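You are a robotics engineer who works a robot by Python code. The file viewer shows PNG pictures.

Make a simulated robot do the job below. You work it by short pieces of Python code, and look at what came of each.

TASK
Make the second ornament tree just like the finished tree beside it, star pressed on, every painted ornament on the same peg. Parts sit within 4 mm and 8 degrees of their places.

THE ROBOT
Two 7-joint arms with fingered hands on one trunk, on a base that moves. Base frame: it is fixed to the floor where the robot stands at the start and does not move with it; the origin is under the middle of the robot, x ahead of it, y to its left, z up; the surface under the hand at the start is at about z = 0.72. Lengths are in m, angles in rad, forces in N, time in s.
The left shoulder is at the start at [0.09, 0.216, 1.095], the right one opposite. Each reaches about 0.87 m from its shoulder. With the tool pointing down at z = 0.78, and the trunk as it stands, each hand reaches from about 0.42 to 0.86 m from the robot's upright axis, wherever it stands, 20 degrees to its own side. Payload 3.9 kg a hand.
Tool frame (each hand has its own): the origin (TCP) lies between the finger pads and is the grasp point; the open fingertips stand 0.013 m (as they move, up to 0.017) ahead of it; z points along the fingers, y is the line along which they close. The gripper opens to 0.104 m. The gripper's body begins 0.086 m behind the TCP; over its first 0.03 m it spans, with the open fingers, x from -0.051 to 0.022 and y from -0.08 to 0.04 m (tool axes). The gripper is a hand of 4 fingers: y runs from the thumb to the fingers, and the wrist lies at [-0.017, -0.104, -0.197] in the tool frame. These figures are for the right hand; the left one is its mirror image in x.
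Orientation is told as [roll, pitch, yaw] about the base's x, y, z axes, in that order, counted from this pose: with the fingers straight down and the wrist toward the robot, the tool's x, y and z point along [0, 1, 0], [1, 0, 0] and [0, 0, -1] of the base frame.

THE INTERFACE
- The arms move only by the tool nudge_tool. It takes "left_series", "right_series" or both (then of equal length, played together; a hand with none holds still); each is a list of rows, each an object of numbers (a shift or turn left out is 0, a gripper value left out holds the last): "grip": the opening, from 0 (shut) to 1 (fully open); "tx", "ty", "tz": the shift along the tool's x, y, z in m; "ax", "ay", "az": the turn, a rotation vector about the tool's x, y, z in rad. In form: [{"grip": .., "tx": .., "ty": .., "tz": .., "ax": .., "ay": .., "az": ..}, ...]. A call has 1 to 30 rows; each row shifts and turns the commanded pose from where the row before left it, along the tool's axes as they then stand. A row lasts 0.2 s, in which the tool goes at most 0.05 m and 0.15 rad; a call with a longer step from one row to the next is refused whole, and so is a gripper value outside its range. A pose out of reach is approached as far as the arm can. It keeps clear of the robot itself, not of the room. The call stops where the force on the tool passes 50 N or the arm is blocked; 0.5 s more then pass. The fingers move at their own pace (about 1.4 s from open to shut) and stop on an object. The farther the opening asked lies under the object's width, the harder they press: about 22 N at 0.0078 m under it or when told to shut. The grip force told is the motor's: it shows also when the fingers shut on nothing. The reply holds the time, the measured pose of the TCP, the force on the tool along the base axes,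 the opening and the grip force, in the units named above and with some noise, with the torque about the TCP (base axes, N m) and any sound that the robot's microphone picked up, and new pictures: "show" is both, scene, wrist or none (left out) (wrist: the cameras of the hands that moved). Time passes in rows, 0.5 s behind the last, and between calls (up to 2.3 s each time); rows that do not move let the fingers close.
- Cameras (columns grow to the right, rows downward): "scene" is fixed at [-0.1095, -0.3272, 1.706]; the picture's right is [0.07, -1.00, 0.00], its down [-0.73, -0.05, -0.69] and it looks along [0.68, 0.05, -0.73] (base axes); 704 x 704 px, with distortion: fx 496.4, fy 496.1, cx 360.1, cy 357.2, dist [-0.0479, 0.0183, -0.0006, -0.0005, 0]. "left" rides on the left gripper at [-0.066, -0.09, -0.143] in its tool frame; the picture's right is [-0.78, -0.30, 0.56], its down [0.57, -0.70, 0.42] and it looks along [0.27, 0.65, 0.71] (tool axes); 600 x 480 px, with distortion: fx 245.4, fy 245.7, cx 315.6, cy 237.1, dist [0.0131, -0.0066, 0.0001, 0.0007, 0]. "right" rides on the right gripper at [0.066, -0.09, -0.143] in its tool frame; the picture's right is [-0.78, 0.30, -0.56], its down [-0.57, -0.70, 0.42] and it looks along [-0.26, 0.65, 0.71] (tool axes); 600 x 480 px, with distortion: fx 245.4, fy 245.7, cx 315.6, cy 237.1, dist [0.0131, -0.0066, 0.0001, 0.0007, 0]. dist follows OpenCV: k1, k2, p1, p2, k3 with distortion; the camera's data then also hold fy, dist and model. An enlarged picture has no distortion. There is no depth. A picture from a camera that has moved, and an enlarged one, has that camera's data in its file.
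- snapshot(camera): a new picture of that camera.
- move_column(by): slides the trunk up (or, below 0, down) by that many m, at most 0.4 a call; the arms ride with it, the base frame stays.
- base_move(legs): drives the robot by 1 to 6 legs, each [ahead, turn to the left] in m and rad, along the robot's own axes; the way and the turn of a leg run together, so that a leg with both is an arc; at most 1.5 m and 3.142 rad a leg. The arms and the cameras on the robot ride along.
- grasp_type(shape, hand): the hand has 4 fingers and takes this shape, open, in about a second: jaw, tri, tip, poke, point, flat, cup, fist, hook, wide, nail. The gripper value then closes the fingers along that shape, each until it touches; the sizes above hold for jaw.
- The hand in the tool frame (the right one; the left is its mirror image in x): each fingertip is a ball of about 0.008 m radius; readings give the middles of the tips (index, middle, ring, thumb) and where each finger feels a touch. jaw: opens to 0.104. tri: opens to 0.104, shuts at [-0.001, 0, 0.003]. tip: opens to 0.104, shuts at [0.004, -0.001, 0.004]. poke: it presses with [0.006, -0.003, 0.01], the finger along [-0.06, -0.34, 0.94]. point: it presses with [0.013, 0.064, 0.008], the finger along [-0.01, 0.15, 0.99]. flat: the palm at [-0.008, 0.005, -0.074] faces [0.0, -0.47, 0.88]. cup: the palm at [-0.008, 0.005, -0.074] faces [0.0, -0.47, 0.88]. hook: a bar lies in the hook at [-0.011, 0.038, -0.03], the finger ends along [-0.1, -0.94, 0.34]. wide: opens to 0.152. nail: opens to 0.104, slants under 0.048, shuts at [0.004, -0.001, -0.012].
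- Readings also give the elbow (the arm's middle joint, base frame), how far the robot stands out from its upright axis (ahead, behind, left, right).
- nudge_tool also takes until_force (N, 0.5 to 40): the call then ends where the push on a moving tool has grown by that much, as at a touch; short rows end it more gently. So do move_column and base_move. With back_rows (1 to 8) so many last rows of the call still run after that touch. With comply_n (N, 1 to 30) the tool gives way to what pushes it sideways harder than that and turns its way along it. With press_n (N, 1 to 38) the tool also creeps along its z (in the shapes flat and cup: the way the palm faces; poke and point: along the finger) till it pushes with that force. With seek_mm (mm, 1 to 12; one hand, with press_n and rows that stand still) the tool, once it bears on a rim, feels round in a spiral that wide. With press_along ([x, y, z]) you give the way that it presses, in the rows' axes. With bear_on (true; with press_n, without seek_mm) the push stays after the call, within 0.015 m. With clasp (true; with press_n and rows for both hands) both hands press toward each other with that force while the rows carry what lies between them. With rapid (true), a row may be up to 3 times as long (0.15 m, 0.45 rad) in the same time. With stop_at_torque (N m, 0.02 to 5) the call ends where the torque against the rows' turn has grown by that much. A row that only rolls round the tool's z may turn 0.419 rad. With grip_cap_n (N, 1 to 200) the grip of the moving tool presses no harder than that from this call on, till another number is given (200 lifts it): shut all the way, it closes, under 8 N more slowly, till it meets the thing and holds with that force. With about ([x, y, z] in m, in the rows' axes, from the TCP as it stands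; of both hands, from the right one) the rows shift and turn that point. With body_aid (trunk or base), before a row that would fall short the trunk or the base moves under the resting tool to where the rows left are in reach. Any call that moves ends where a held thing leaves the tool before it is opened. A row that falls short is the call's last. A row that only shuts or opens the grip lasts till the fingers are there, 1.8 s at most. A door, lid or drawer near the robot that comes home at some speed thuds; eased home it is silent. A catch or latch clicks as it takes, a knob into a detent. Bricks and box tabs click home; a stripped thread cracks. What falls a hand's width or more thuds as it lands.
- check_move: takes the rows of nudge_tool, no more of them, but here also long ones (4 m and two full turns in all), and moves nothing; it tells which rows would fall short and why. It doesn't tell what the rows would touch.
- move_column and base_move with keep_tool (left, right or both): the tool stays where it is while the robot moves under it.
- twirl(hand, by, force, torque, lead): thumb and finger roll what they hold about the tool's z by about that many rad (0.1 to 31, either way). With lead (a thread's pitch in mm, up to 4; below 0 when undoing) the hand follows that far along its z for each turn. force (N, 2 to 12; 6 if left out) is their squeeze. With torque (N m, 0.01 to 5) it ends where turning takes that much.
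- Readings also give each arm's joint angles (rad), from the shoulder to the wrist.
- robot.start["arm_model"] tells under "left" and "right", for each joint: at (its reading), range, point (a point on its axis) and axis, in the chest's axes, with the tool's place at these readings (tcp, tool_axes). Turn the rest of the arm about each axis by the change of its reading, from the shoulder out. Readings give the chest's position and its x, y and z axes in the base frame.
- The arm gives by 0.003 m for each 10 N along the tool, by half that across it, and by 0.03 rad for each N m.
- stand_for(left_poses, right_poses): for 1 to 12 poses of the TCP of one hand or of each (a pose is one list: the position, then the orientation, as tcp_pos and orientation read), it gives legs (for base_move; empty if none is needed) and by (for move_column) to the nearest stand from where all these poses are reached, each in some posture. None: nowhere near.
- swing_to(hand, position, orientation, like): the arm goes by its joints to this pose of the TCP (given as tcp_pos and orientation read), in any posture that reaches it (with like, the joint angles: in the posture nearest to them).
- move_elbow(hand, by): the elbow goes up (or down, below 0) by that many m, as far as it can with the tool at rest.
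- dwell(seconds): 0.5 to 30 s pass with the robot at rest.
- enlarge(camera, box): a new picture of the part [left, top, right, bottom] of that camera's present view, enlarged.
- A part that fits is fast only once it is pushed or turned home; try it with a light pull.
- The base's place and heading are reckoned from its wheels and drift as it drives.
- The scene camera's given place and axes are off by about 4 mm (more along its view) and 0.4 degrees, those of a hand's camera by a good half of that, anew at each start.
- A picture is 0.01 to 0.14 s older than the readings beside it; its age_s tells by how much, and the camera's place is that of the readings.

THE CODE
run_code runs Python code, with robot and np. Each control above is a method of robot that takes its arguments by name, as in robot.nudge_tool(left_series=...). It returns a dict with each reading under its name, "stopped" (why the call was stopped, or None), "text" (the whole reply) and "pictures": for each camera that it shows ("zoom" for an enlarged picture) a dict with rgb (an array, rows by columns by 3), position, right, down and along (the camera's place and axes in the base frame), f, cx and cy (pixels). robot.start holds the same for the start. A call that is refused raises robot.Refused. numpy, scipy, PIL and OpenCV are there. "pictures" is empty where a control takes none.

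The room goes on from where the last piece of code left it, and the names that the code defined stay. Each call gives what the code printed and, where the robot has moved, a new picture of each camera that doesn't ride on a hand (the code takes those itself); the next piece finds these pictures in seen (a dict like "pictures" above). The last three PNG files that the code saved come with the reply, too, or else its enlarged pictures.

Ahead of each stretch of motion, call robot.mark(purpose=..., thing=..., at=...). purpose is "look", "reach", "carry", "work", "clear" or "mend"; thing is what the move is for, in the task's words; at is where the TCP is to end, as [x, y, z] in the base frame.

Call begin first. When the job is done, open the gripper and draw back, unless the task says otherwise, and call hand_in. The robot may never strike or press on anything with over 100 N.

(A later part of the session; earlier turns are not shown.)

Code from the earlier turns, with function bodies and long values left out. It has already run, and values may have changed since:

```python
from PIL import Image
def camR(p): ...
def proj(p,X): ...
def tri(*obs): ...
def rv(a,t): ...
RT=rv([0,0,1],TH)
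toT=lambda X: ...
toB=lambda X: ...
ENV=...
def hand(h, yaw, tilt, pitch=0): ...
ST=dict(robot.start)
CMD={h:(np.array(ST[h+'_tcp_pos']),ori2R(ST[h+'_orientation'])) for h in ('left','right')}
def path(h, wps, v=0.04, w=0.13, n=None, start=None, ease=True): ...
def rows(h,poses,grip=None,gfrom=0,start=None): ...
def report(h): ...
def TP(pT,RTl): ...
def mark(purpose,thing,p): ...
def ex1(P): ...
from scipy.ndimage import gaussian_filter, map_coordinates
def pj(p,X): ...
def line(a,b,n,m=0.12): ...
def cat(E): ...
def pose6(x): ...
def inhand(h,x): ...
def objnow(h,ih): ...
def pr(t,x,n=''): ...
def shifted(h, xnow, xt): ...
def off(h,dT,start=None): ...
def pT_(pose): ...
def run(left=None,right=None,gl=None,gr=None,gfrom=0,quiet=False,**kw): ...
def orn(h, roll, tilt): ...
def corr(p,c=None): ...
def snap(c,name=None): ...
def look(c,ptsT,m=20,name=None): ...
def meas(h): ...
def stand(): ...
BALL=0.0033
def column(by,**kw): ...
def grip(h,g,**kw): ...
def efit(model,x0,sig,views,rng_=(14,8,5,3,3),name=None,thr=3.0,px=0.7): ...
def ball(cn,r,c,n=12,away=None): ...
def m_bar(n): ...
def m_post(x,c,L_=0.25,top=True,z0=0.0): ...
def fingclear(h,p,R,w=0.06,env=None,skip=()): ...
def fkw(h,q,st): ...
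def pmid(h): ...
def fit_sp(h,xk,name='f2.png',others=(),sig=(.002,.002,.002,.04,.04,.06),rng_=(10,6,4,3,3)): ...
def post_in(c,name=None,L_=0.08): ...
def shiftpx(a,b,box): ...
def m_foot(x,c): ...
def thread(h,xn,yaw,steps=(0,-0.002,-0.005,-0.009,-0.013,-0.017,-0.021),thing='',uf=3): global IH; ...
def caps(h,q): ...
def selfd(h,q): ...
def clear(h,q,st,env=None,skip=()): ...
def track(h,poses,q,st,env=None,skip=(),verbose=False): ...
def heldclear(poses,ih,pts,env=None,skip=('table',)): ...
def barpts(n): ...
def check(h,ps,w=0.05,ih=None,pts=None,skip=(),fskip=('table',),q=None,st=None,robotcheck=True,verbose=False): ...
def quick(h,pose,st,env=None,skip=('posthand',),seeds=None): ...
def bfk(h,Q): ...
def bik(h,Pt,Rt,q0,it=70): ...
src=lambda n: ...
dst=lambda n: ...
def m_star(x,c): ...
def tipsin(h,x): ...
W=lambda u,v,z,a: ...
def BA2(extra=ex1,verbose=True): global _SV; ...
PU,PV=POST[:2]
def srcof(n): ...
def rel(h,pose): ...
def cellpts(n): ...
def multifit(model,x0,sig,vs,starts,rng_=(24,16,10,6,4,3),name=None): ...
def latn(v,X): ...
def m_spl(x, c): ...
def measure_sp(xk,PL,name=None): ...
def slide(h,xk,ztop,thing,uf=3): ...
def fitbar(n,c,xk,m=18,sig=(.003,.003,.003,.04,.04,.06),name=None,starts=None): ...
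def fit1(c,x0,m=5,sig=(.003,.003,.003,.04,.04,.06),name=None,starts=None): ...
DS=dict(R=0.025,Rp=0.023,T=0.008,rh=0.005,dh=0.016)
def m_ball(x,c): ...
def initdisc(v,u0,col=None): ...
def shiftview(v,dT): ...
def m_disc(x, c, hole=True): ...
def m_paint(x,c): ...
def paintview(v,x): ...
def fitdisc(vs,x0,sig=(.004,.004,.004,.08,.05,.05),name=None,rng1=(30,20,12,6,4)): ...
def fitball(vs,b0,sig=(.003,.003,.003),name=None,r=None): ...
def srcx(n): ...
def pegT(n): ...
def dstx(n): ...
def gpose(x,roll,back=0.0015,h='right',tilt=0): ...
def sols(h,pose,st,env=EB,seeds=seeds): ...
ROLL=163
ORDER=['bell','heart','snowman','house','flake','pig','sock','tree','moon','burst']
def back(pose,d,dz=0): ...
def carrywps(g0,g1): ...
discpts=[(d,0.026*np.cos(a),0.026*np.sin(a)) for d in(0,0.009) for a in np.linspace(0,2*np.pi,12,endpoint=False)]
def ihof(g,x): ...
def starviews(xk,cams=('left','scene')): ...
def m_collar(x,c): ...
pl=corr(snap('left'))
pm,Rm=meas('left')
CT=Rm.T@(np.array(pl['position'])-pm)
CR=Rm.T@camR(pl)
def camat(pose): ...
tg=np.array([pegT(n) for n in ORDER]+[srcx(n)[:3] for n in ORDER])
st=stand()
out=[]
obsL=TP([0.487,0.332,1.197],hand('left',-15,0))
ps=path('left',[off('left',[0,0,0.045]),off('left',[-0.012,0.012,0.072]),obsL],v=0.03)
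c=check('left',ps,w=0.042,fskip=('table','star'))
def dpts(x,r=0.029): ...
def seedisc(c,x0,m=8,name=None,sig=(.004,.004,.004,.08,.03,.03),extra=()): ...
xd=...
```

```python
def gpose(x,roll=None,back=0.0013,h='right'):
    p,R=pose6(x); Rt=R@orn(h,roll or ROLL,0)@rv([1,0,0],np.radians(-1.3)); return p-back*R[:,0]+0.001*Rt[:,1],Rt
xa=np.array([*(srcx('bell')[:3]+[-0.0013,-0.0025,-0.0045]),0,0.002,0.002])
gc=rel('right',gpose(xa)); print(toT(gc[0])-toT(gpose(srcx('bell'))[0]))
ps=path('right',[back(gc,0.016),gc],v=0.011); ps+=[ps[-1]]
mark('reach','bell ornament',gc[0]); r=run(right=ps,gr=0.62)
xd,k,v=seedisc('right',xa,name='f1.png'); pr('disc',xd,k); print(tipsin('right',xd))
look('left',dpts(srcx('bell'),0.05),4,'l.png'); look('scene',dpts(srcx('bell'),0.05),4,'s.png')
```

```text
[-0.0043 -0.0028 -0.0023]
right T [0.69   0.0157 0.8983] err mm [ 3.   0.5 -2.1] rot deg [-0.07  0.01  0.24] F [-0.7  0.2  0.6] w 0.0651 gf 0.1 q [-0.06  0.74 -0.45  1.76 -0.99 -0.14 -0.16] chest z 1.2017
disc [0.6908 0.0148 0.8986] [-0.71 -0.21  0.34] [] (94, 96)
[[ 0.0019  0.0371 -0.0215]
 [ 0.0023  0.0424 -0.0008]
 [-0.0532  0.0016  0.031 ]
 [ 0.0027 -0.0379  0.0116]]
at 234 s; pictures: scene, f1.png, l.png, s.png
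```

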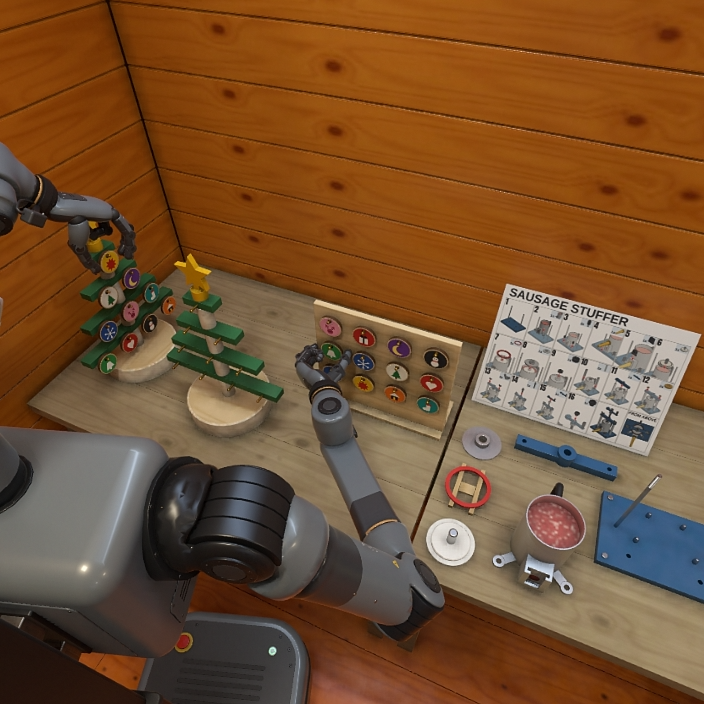

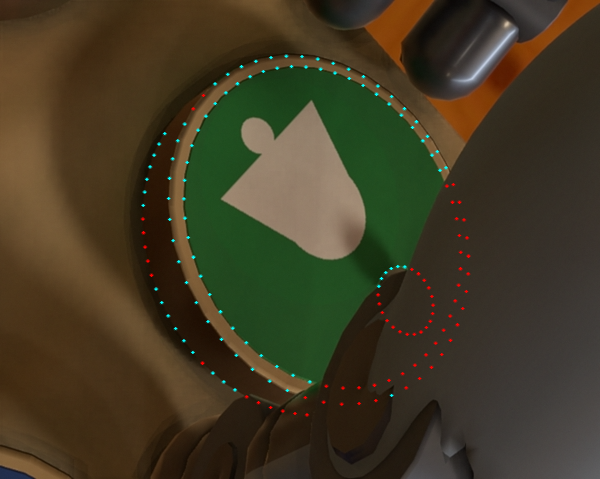

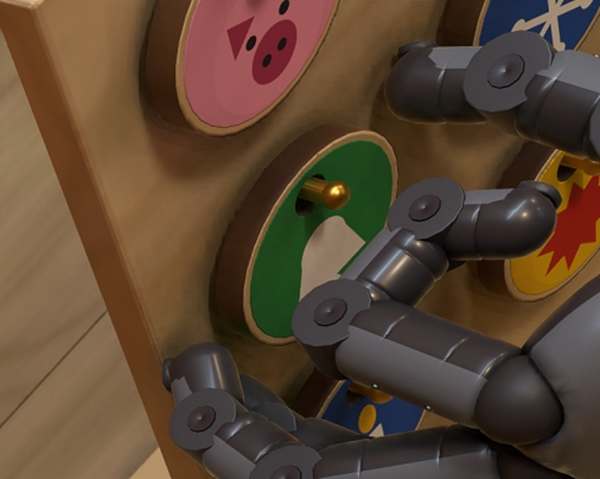

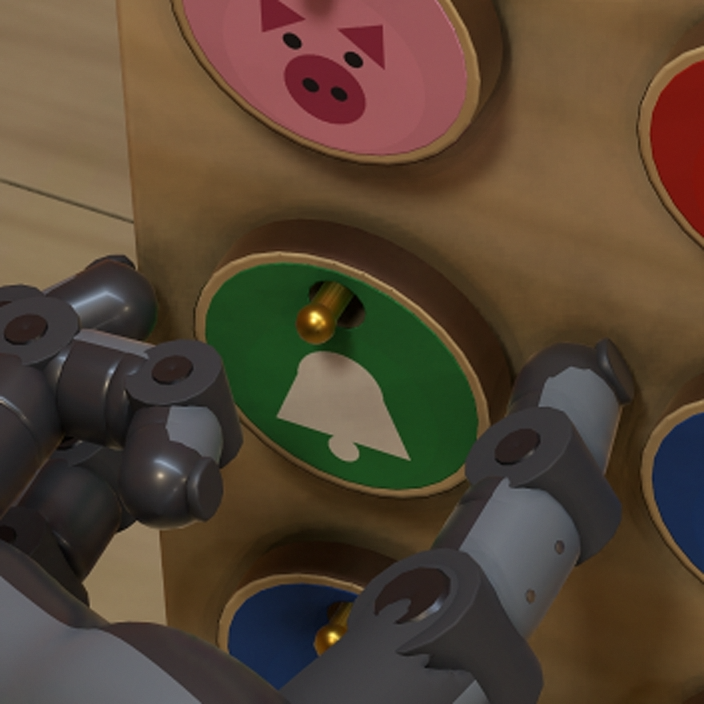

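```python
vl=corr(look('left',dpts(srcx('bell'),0.05),4)); vs_=corr(look('scene',dpts(srcx('bell'),0.05),4))
Bb,e=tri((vl,336,195),(vs_,316,323)); print('ball',toT(Bb),e)
for nm,a,b in (('thumb',(418,88),(556,388)),('middle',(207,373),(117,303))):
    X,e=tri((vl,*a),(vs_,*b)); print(nm,toT(X)-toT(Bb)-[0.0077,0,-0.0195],e)
```

```text
ball [0.6824 0.0152 0.9258] [0.001 0.001]
thumb [ 0.0013 -0.0369  0.0121] [0.0012 0.0012]
middle [ 0.0003  0.0406 -0.0014] [0. 0.]
at 234 s; pictures: 777_zoom.png, 779_zoom.png
```

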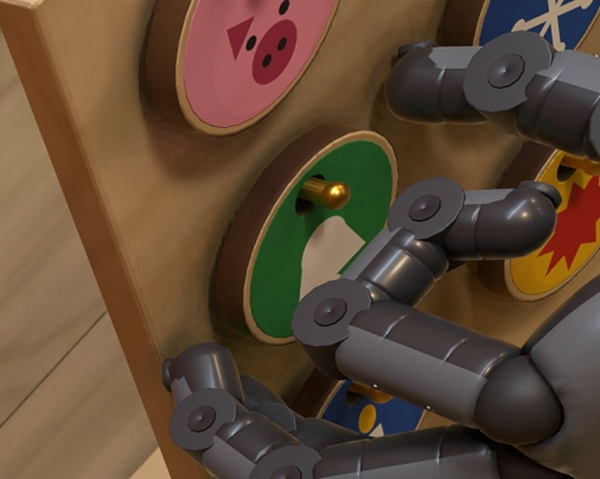

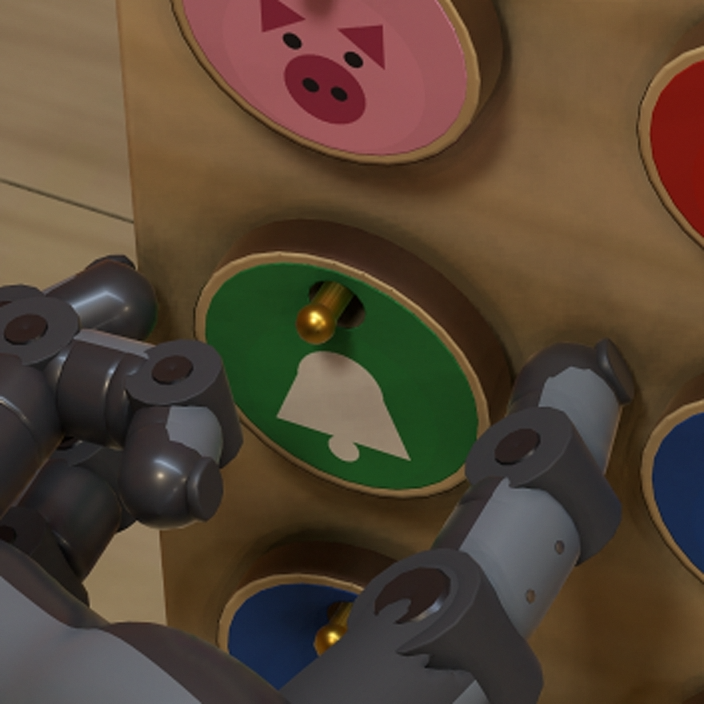

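```python
r=run(right=[off('right',[0.001,0,0])],gr=0.58,grip_cap_n=7)
r=grip('right',0.0,grip_cap_n=7)
xg,k,v=seedisc('right',xd,name='f1.png'); pr('disc',xg,k); print(tipsin('right',xg))
look('left',dpts(srcx('bell'),0.05),4,'l.png'); look('scene',dpts(srcx('bell'),0.05),4,'s.png')
```

```text
right T [0.6908 0.0152 0.8993] err mm [ 2.8  0.1 -1.1] rot deg [-0.06  0.04  0.18] F [-0.5  0.  -0.2] w 0.0614 gf 0.0 q [-0.05  0.73 -0.45  1.76 -0.99 -0.14 -0.16] chest z 1.2017
right T [0.6907 0.0156 0.899 ] err mm [ 2.7  0.4 -1.3] rot deg [-0.07  0.05  0.17] F [-2.9 -0.8  0.7] w 0.047 gf 6.9 q [-0.05  0.73 -0.45  1.76 -0.99 -0.14 -0.16] chest z 1.2017
 tips [[0.009, 0.0286, 0.004], [-0.0104, 0.0304, 0.0037], [-0.0303, -0.0071, -0.0542], [-0.0006, -0.0352, 0.0024]] touch [[0.0079, 0.0227, 0.0049], [-0.0083, 0.0225, 0.0037], None, [0.0018, -0.0356, 0.0094]] None
disc [0.6919 0.0142 0.9001] [-7.38  0.33  0.89] [] (76, 83)
[[ 0.0025  0.0283 -0.0145]
 [ 0.0023  0.0333  0.0043]
 [-0.0552 -0.0008  0.0304]
 [ 0.0015 -0.033   0.0055]]
at 236 s; pictures: scene, f1.png, l.png, s.png
```

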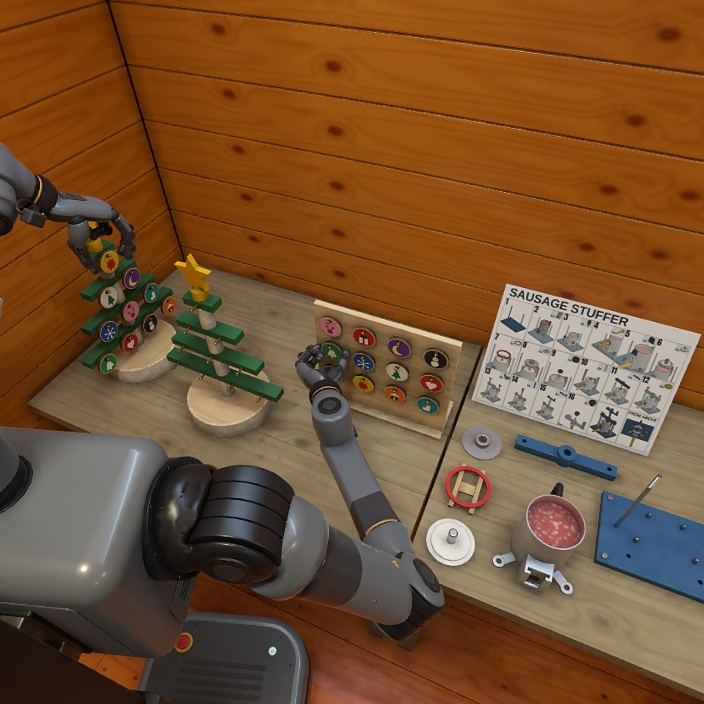

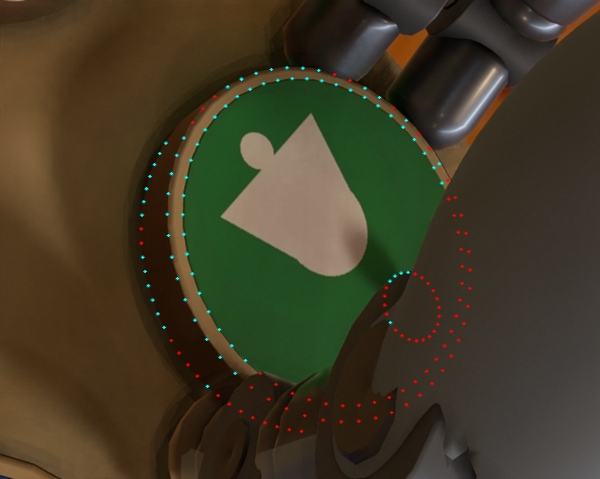

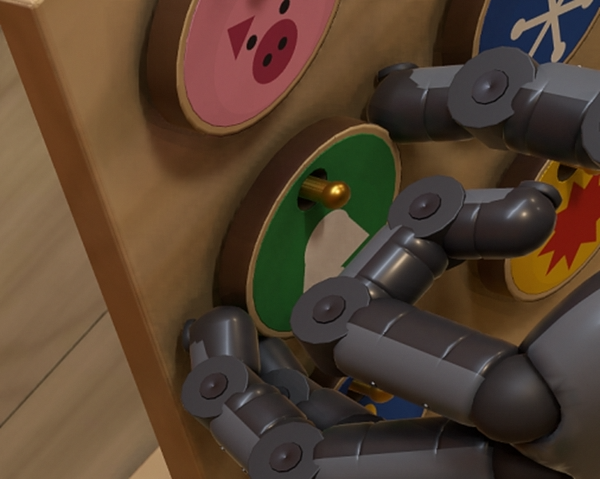

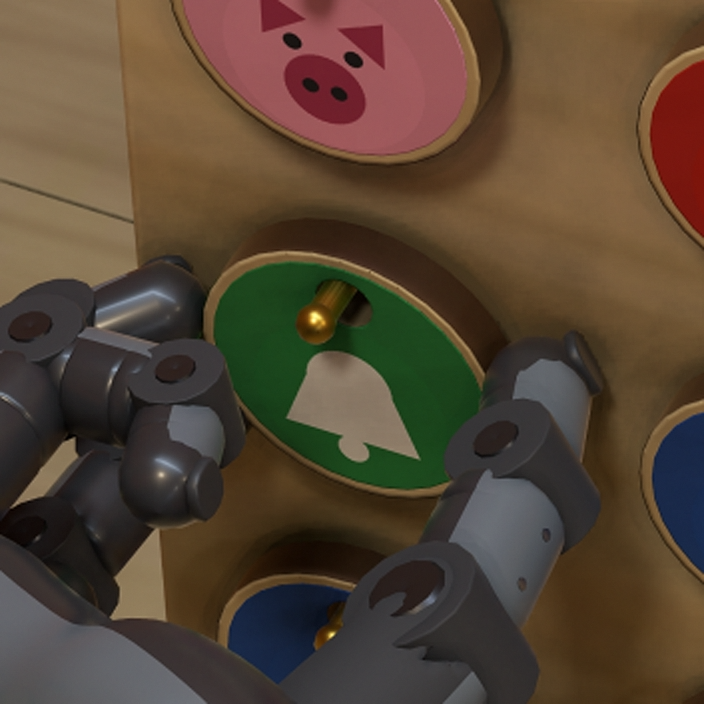

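```python
IHR=inhand('right',[*xg[:3],np.radians(-1),*xg[4:]])
hang=gpose(dstx('bell')); mark('carry','bell ornament',hang[0])
ps=[off('right',d) for d in ([-0.001,0.0008,0.0015],[-0.0025,0.0012,0.0027],[-0.006,0.0012,0.0027],[-0.011,0.0012,0.0027],[-0.016,0.0012,0.0027],[-0.021,0.0012,0.0027],[-0.026,0.0012,0.0027])]
r=run(right=ps,until_force=5); print(ST['right_fingertips'],ST['right_touch'])
xk=objnow('right',IHR); xg,k,v=seedisc('right',xk,name='f1.png',sig=(.004,.004,.004,.02,.05,.05)); pr('kin',xk); pr('disc',xg,k); print(tipsin('right',xg))
look('scene',dpts(xk,0.05),4,'s.png')
```

```text
right T [0.665  0.0165 0.9013] err mm [ 3.   0.1 -1.8] rot deg [-0.08 -0.05  0.18] F [-0.3 -0.1 -0.4] w 0.0443 gf 7.0 q [-0.11  0.76 -0.46  1.84 -0.99 -0.18 -0.16] chest z 1.2017
[[0.009, 0.0286, 0.004], [-0.0114, 0.0287, 0.0033], [-0.0297, -0.005, -0.0636], [-0.0001, -0.0335, 0.0032]] [[0.0068, 0.0247, 0.0039], [-0.0091, 0.024, 0.0035], None, [0.0013, -0.0266, 0.0034]]
kin [0.6663 0.0151 0.9023] [-1.01  0.23  0.9 ] [] 
disc [0.6656 0.0155 0.902 ] [-6.48  0.58  0.41] [] (82, 92)
[[ 0.003   0.0276 -0.0146]
 [ 0.0022  0.0314  0.0054]
 [-0.0642  0.0006  0.0295]
 [ 0.0031 -0.0318  0.0056]]
at 238 s; pictures: scene, f1.png, s.png
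```

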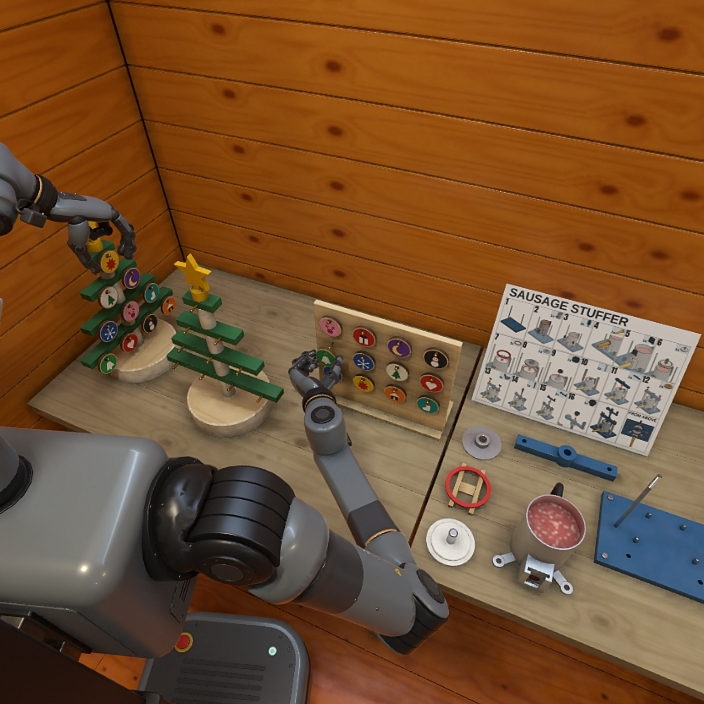

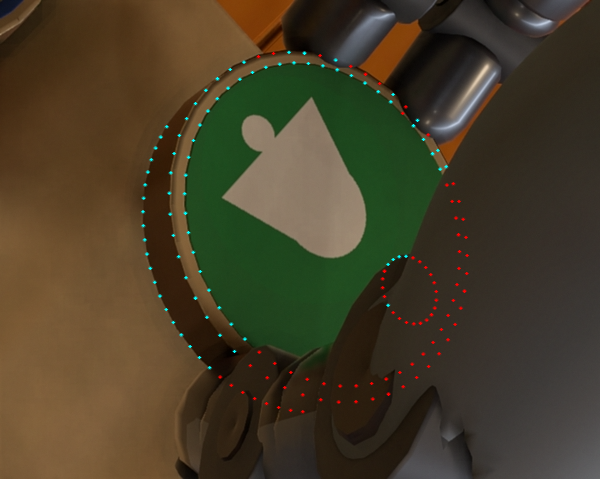

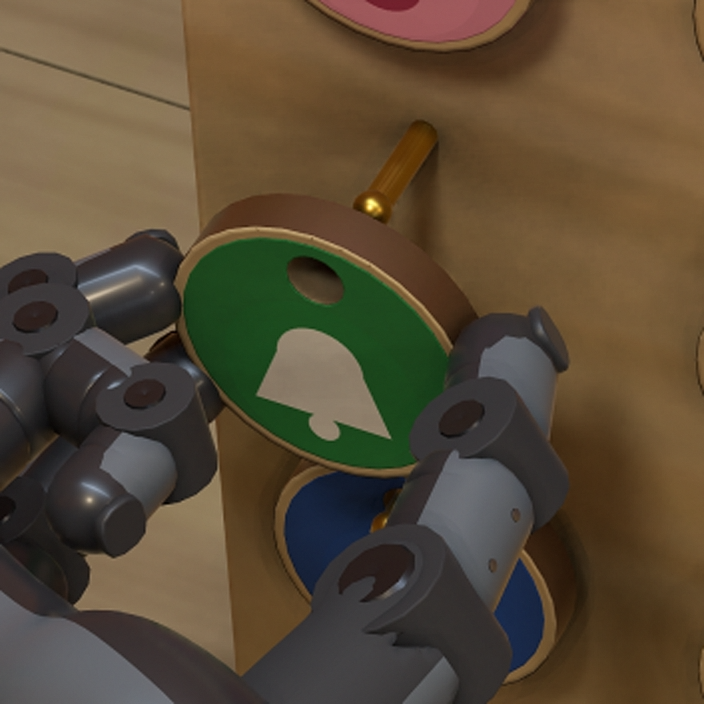

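```python
def seeheld(xk,name=None):
    v=corr(look('right',dpts(xk),8)); s=(.004,.004,.004,1e-5,.05,.05)
    x1,sd,k1=efit(m_paint,xk,(.004,.004,.004,1e-5,.02,.02),[paintview(v,xk)],rng_=(20,12,6,4))
    best=None
    for x0 in (x1,np.array(xk,float)):
        x_,sd,k=efit(lambda x,c:m_disc(x,c,False),x0,s,[v],rng_=(6,5,4,3,3))
        if best is None or k[0]>best[1][0]: best=(x_,k)
    x,sd,k=efit(lambda x,c:m_disc(x,c,False),best[0],s,[v],rng_=(3,),name=name); return x,k,v
xs_,k,v=seedisc('scene',[*xg[:3],0,*xg[4:]],name='f2.png',sig=(.003,.003,.003,.08,.02,.02)); pr('scene',xs_,k)
xg[3]=xs_[3]; IHR=inhand('right',xg)
GAP=0.006
def prehang(n,gap=GAP):
    x=dstx(n); p,R=pose6(x); x[:3]=toT(p-R[:,0]*(0.0077+0.0033+0.0088+gap))+[0,0,0.003]; return x
dzc=-0.083
xt=prehang('bell'); xt[2]-=dzc; t1=shifted('right',xg,xt); R1=pT_(t1)[1]; b=toT(t1[0]); print(b)
w=[TP([0.60,0.017,0.903],R1),TP([0.525,0.06,0.903],R1),TP([0.50,0.16,0.903],R1),TP([0.503,0.29,0.903],R1),TP([b[0]-0.012,b[1]-0.008,b[2]],R1),t1]
ps=path('right',w); c=check('right',ps,w=0.05,ih=IHR,pts=discpts,fskip=('table','discs'),verbose=3)
print(robot.check_move(right_series=rows('right',ps+[off('right',[0.03,0,0],t1)]))['text'][:200])
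st=stand(); 
for d in np.linspace(0,dzc,5): 
    lo=off('right',[0,0,d],t1); print(round(d,3),clear('right',c[2],tuple(np.array(st)+[0,0,0,d])),fingclear('right',*lo,w=0.05,skip=('table',)),heldclear([lo],IHR,discpts))
```

```text
scene [0.6722 0.0212 0.8992] [-0.13  0.94 -0.15] [] (125, 138)
[0.5295 0.3649 0.9047]
    0 [0.643 0.016 0.903]  [-0.18  0.75 -0.46  1.9  -1.02 -0.21 -0.17] (0.055, 'palm', 'bar4')
    3 [0.539 0.044 0.903]  [-0.4   0.65 -0.56  2.1  -1.22 -0.34 -0.22] (0.082, 'palm', 'bar3')
    6 [0.501 0.147 0.903]  [-0.12  0.55 -0.94  2.02 -1.16 -0.7  -0.33] (0.097, 'palm', 'bar3')
    9 [0.502 0.258 0.903]  [ 0.18  0.3  -1.11  1.74 -1.07 -0.89 -0.35] (0.096, 'palm', 'bar3')
    12 [0.518 0.358 0.905]  [ 0.62  0.14 -1.33  1.41 -0.83 -1.07 -0.15] (0.079, 'palm', 'bar3')
right 14 rows arm (0.055, 'palm', 'bar4', 0) margin 0.41 ik True end [ 0.75  0.16 -1.42  1.38 -0.72 -1.11 -0.06] | fingers (0.0, 'th', 'bar3', 13) | held (0.005, 'bar3', 13) | every row is in reach
every row is in reach
right fingertips at the last pose, as now bent (base frame): [[0.665, 0.175, 0.885], [0.667, 0.181, 0.904], [0.594, 0.179, 0.932], [0.645, 0.122, 0.912]]
0.0 (0.069, 'palm', 'bar3') (0.0, 'th', 'bar3') (0.005, 'bar3', 0)
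-0.021 (0.07, 'palm', 'bar3') (0.002, 'th', 'bar3') (0.005, 'bar3', 0)
-0.042 (0.071, 'palm', 'bar4') (0.001, 'idx', 'bar4') (0.004, 'bar4', 0)
-0.062 (0.061, 'cam', 'table') (0.002, 'th', 'bar4') (0.004, 'bar4', 0)
-0.083 (0.04, 'cam', 'table') (0.0, 'th', 'bar4') (0.004, 'bar4', 0)
at 238 s; pictures: scene, f2.png
```

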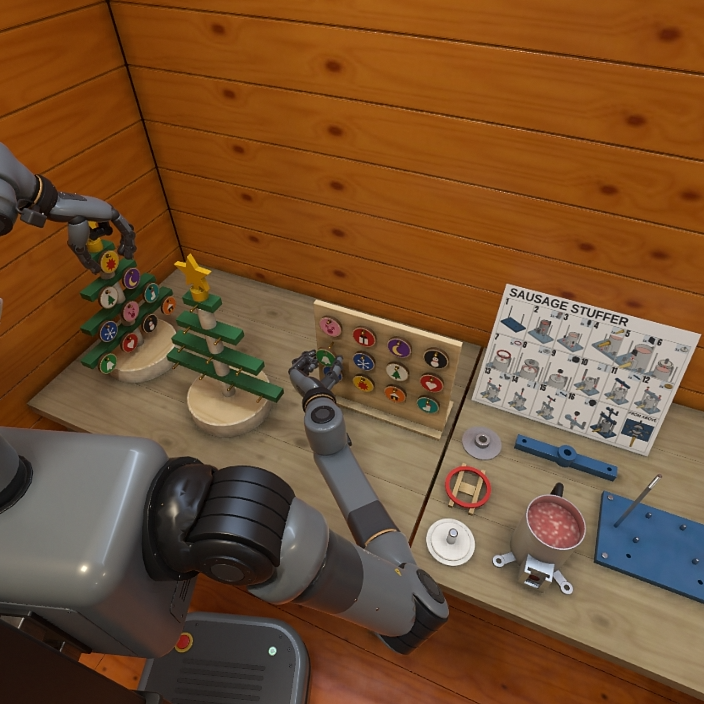

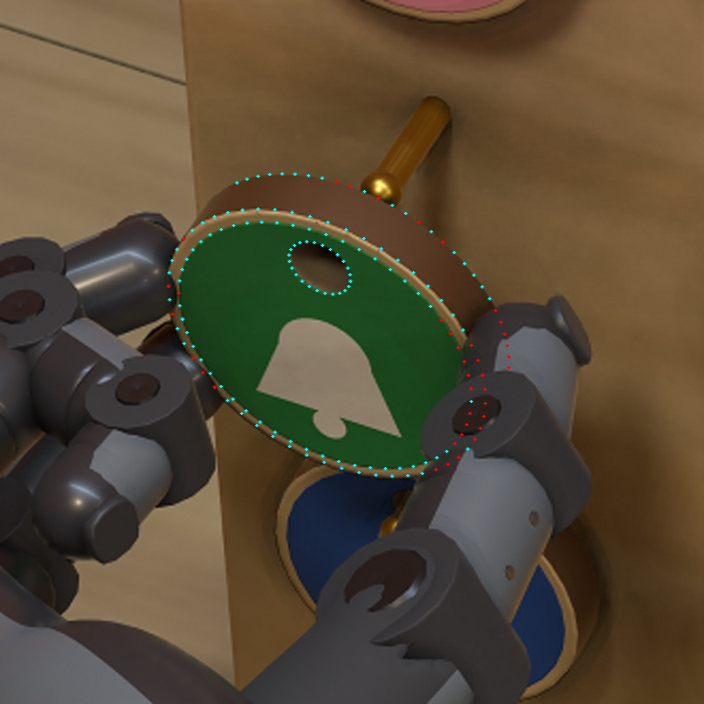

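```python
xt=prehang('bell',0.014); xt[2]-=dzc; xt[:3]+=[0,-0.001,-0.002]; t1=shifted('right',xg,xt); b=toT(t1[0]); print(b)
w=[TP([0.60,0.017,0.903],R1),TP([0.525,0.06,0.903],R1),TP([0.50,0.16,0.903],R1),TP([0.503,0.29,0.903],R1),TP([b[0]-0.008,b[1]-0.01,b[2]],R1),t1]
ps=path('right',w); c=check('right',ps,w=0.05,ih=IHR,pts=discpts,fskip=('table','discs'))
if c[1] and c[0]>0.005:
    r=run(right=ps)
    if not r['stopped']:
        column(dzc); report('right')
xk=objnow('right',IHR); pr('kin',xk)
snap('right','r.png'); snap('left','l.png')
```

```text
[0.5215 0.3641 0.9027]
right 14 rows arm (0.055, 'palm', 'bar4', 0) margin 0.41 ik True end [ 0.73  0.16 -1.43  1.39 -0.74 -1.13 -0.06] | fingers (0.008, 'th', 'bar3', 13) | held (0.013, 'bar3', 13) | every row is in reach
right T [0.5241 0.3636 0.8998] err mm [ 2.6 -0.5 -2.9] rot deg [-0.29 -0.23  0.28] F [-0.2  0.8  0.3] w 0.044 gf 7.2 q [ 0.37 -0.02 -1.06  1.32 -1.09 -0.85 -0.32] chest z 1.2015
right T [0.5245 0.3631 0.8164] err mm [ 3.  -0.9 -3.3] rot deg [-0.3  -0.1   0.41] F [-0.4 -0.4  0.4] w 0.044 gf 6.8 q [ 0.37 -0.02 -1.07  1.33 -1.08 -0.85 -0.32] chest z 1.1189
kin [0.5251 0.3622 0.8171] [-0.22 -0.05 -0.87] []
at 243 s; pictures: scene, r.png, l.png
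```

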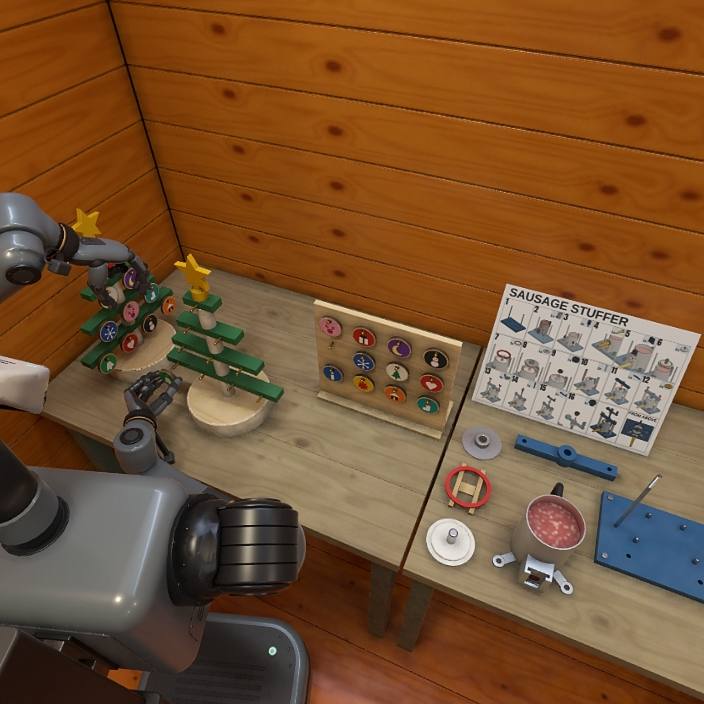

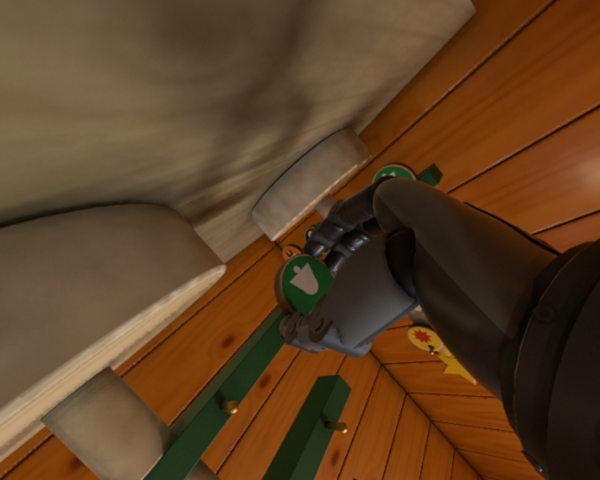

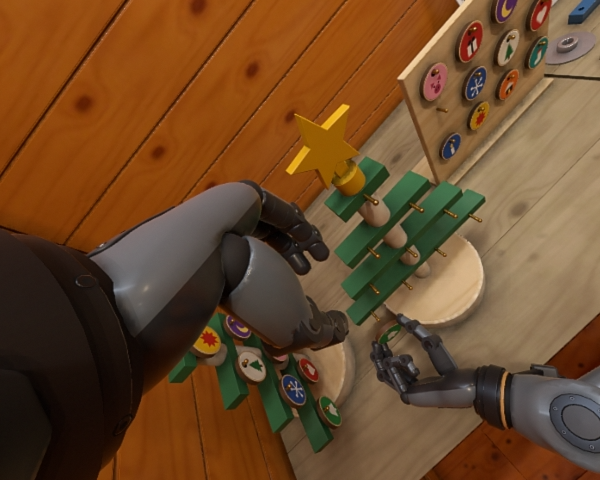

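```python
n='bell'; B0=pegT(n)
ex=[B0+[0.02,0,0],B0+[0,0,0.008],B0+[0,0.01,0],B0+[0,-0.01,0]]
vl=corr(look('left',dpts(xk)+ex,4,'l.png')); vs_=corr(look('scene',dpts(xk)+ex,4,'s.png'))
xr_,k,vr=seeheld(xk,'f1.png'); pr('right',xr_,k)
vb=corr(look('right',[B0+[0.02,-0.01,-0.01],B0+[0,-0.12,0.01],B0+[0.05,-0.12,-0.01],B0+[0.0,0,0.01],B0+[0,-0.04,0.085]],6,'r.png'))
```

```text
right [0.5254 0.3621 0.8163] [-0.22  0.08 -0.71] [] (78, 92)
at 243 s; pictures: s.png, f1.png, r.png
```

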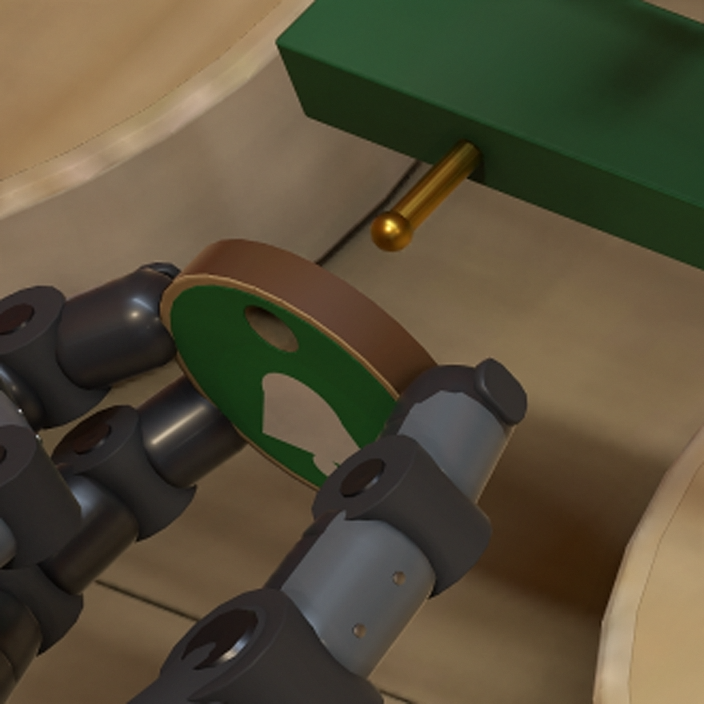

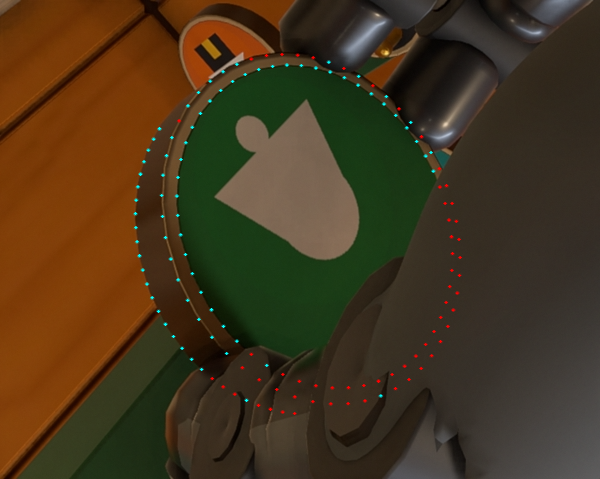

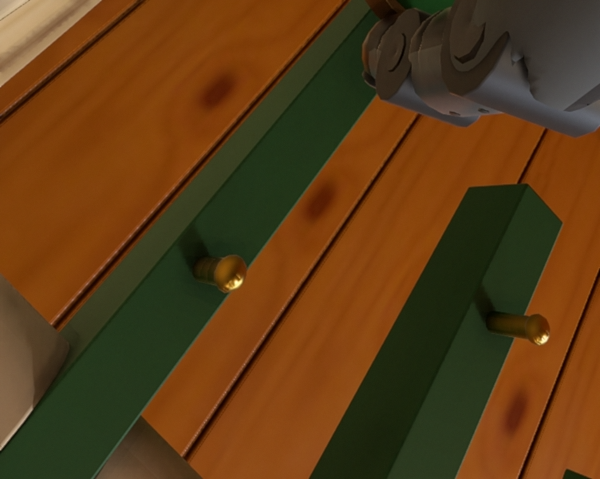

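```python
def m_peg(yw):
    def f(x,c):
        B=toB(np.array(x[:3])); e1=RT@np.array([np.cos(yw),np.sin(yw),0]); d=(c-B)/np.linalg.norm(c-B); s=np.cross(e1,d); s/=np.linalg.norm(s)
        return cat([ball(B,BALL,c,20,-e1)]+[line(B+0.004*e1+sg*0.002*s,B+0.017*e1+sg*0.002*s,8) for sg in(1,-1)])
    return f
def anchor(v,B0,yw,name=None,span=0.004):
    d=toB(B0)-np.array(v['position']); d/=np.linalg.norm(d); a=RT.T@np.cross(d,[0,0,1.]); a/=np.linalg.norm(a); b=np.cross(RT.T@d,a)
    # coarse: most golden disc-shaped spot
    im=v['rgb'].astype(float); gold=np.clip((im[...,0]-im[...,2])/(im.sum(-1)+30)*3-0.75,0,0.35)*(im[...,1]<im[...,0]*0.95)*(im[...,1]>im[...,0]*0.42)
    gv=dict(v); best=None
    for i in np.arange(-span,span+1e-6,0.00125):
        for j in np.arange(-span,span+1e-6,0.00125):
            X0=B0+i*a+j*b; X,T=m_peg(yw)(X0,v['position']); u=pj(v,X)
            t=pj(v,X+1e-4*T)-u; t/=np.linalg.norm(t,axis=1)[:,None]; nn=np.c_[-t[:,1],t[:,0]]; px=np.linalg.norm(pj(v,toB(np.array([X0,X0+0.001*a])))[1]-pj(v,toB(np.array([X0])))[0])
            c0=pj(v,toB(np.array([X0])))[0]; sg=np.sign(((u-c0)*nn).sum(1))[:,None]; nn=nn*sg
            f=lambda Q:map_coordinates(gold,[Q[:,1],Q[:,0]],order=1,mode='nearest')
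            sc=(f(u-nn*px*0.9)-f(u+nn*px*0.9)).mean()
            if best is None or sc>best[0]: best=(sc,X0)
    x,sd,k=efit(m_peg(yw),best[1],(.002,.002,.002),[v],rng_=(7,5,3,3),name=name)
    dT=B0-x; dT-=(dT@(RT.T@d))*(RT.T@d); return shiftview(v,dT),dT,k
yw=dstx(n)[5]
al,dl,k1=anchor(vl,B0,yw,'a1.png'); as_,ds,k2=anchor(vs_,B0,yw,'a2.png'); print(dl,k1,ds,k2)
x0=xr_+[0,0,0.003,0,0,0]
xj,k=fitdisc([al,as_],x0,(.004,.004,.004,.08,.01,.01),name='f1.png'); pr('joint',xj,k)
def holeoff(x,B0,yw):
    p,R=pose6(x); H=toT(p+DS['dh']*R[:,2]+0.0044*R[:,0]); return rv([0,0,1],-yw)@(H-B0)
print('hole middle - ball',holeoff(xj,B0,yw))
ab,db,k3=anchor(vb,pegT('heart'),yw,'a3.png',span=0.005); print('right shift',db,k3,holeoff(xr_+np.r_[db,0,0,0],B0,yw))
ims=[np.array(Image.open(f).convert('RGB').resize((480,420))) for f in('a1.png','a2.png','a3.png')]; Image.fromarray(np.concatenate(ims,1)).save('f2.png')
```

```text
[-0.0014  0.0021 -0.0002] (23, 28) [-0.0006  0.0002 -0.0002] (25, 31)
joint [0.5243 0.3658 0.8221] [ 0.75 -0.1  -1.15] [] (146, 210)
hole middle - ball [-0.0214  0.002   0.0021]
right shift [-0.0021  0.0034  0.0046] (29, 34) [-0.0223  0.0019  0.001 ]
at 243 s; pictures: f1.png, a3.png, f2.png
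```

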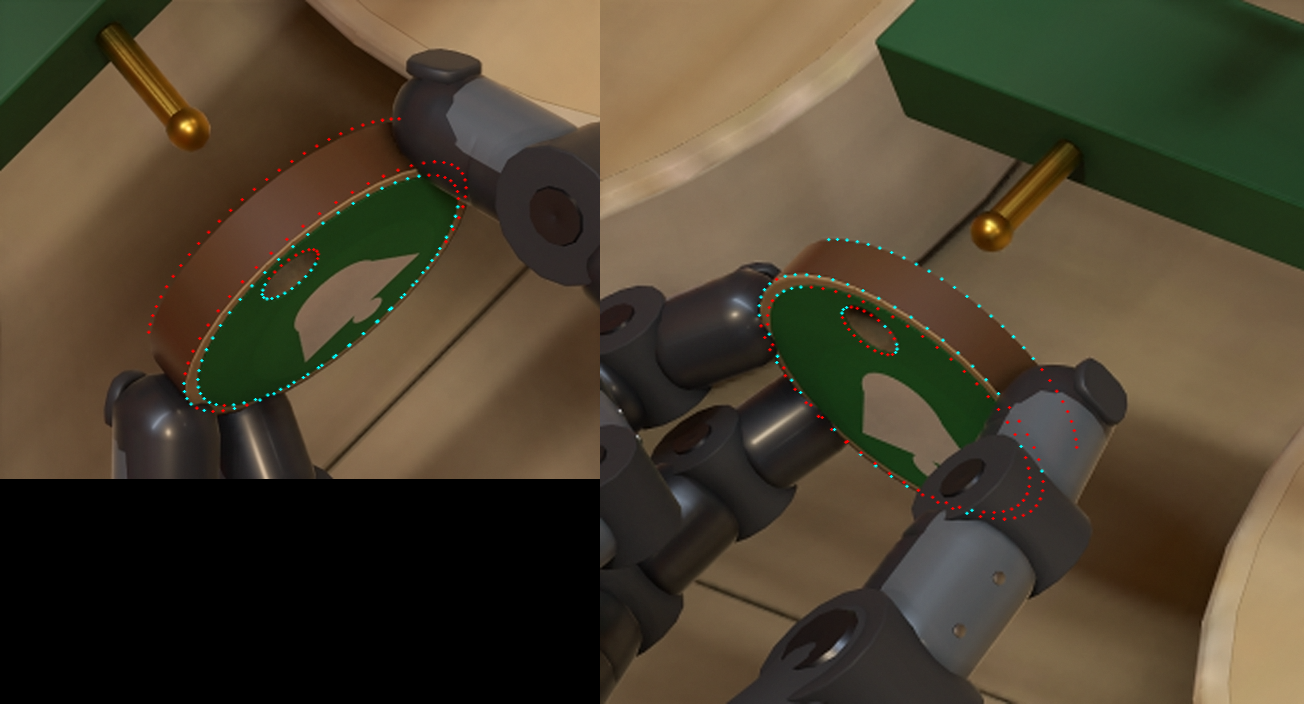

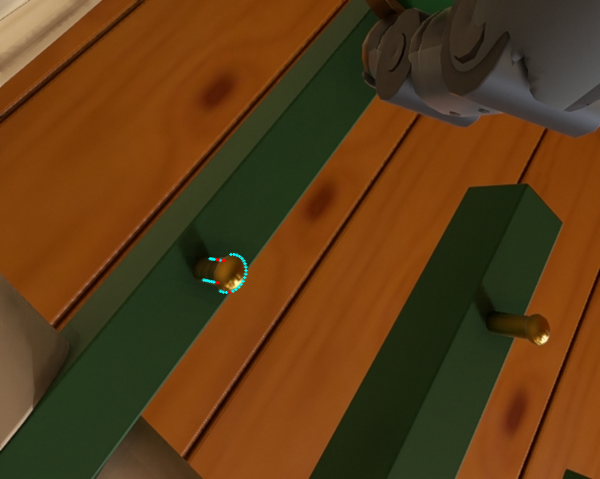

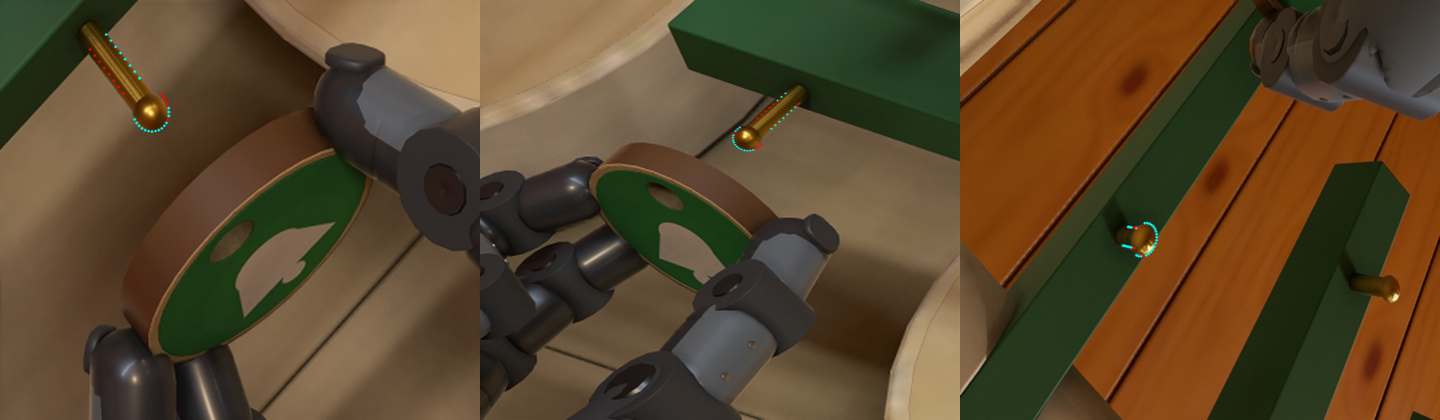

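```python
def hangon(o,yw,thing,depth=0.0068,uf=2.5):
    # o: hole middle minus ball in the bar's axes
    Rz=rv([0,0,1],yw); du=depth+0.0044-o[0]; n_=int(np.ceil(du/0.0048)); L=[]
    for i in range(1,n_+1): L.append(Rz@np.array([du*i/n_,-o[1],-o[2]]))
    L.append(Rz@np.array([du,-o[1],-o[2]-0.0026]))
    ps=[off('right',d) for d in L]; mark('carry',thing,ps[-1][0]); return run(right=ps,until_force=uf)
r=hangon(np.array([-0.0218,0.002,0.0015]),yw,'bell ornament')
vl=corr(look('left',dpts(dstx(n))+ex,4,'l.png')); vs_=corr(look('scene',dpts(dstx(n))+ex,4,'s.png'))
```

```text
right T [0.5565 0.3617 0.8133] err mm [ 2.1  0.3 -2.3] rot deg [-0.34 -0.3   0.34] F [-0.4 -0.4  0.3] w 0.044 gf 6.7 q [ 0.42 -0.   -1.02  1.28 -1.06 -0.79 -0.29] chest z 1.1189
at 245 s; pictures: scene, l.png, s.png
```

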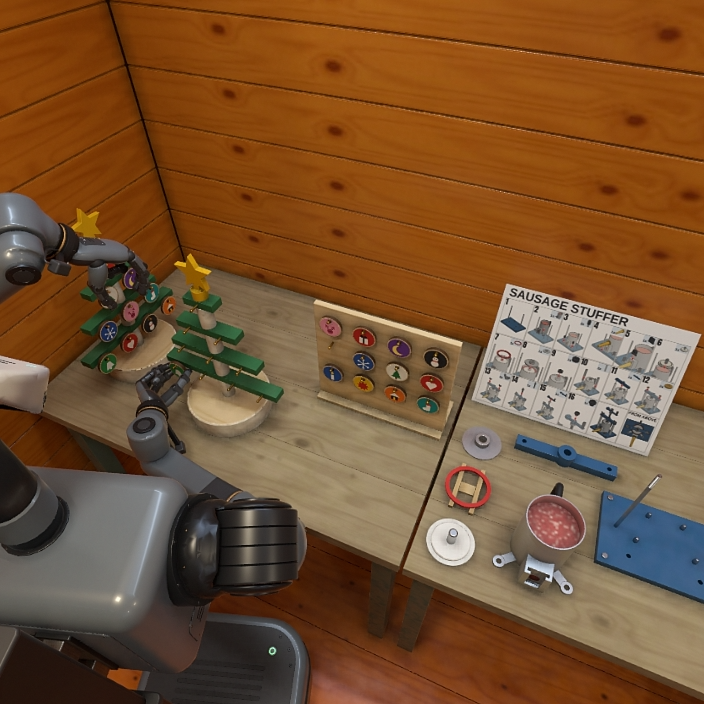

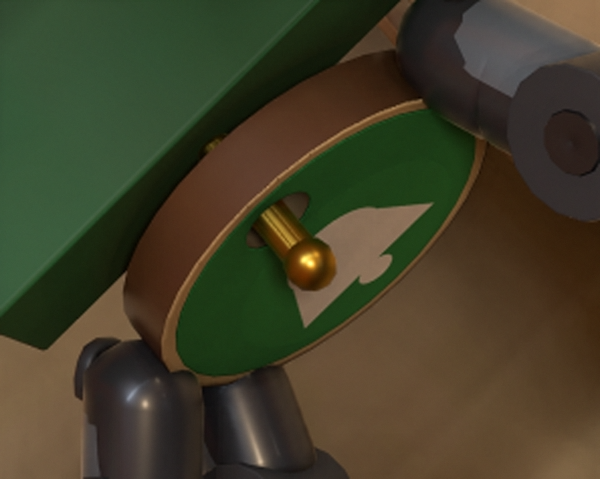

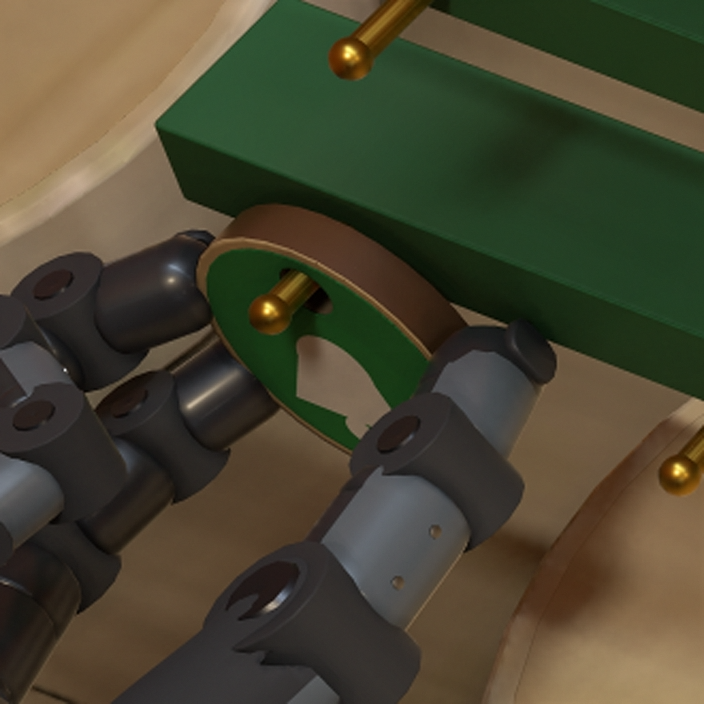

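```python
def hangcheck(n,vs,name=None):
    B0=pegT(n); yw=dstx(n)[5]; A=[anchor(v,B0,yw)[0] for v in vs]
    x,k=fitdisc(A,dstx(n),(.003,.002,.0003 if len(vs)==1 else .002,.08,.04,.04),name=name); o=rv([0,0,1],-yw)@(x[:3]-B0)-[0.0077,0,-0.0195]
    print(n,'off place mm',np.round(o*1000,1),'deg',np.degrees(x[3:]-[0,0,yw]).round(1),k); return o,x,k
o,x,k=hangcheck(n,[vl,vs_],'f1.png')
if abs(o[0])<0.002:
    mark('clear','bell ornament',CMD['right'][0]+toB(np.array([-0.04,0,0])))
    grip('right',0.62)
    ps=path('right',[off('right',[-0.018,0,0]),off('right',[-0.045,-0.012,0.002])],v=0.02); r=run(right=ps)
    vl=corr(look('left',dpts(dstx(n))+ex,4)); o,x,k=hangcheck(n,[vl],'f2.png')
```

```text
bell off place mm [-0.5 -0.1  0.9] deg [ 0.6 -0.7 -0.5] (185, 255)
right T [0.5565 0.3618 0.8132] err mm [ 2.1  0.3 -2.3] rot deg [-0.34 -0.28  0.36] F [0.2 0.3 0.6] w 0.0655 gf 0.1 q [ 0.42 -0.   -1.02  1.28 -1.06 -0.79 -0.29] chest z 1.1189
 tips [[0.0102, 0.0401, 0.0038], [-0.0109, 0.0399, 0.0035], [-0.03, -0.0074, -0.0543], [-0.0007, -0.0408, 0.0024]] touch [[0.0079, 0.0238, 0.0036], [-0.0088, 0.0226, 0.0042], None, [0.0005, -0.0273, 0.0028]] None
right T [0.5104 0.3484 0.8157] err mm [ 1.  -1.  -1.8] rot deg [-0.25 -0.22  0.56] F [-0.2  0.   0. ] w 0.0655 gf 0.0 q [ 0.32  0.02 -1.08  1.4  -1.1  -0.86 -0.33] chest z 1.1189
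bell off place mm [ 0.4 -0.6 -0.7] deg [-1.9 -0.4 -0.3] (108, 141)
at 247 s; pictures: scene, f1.png, f2.png
```

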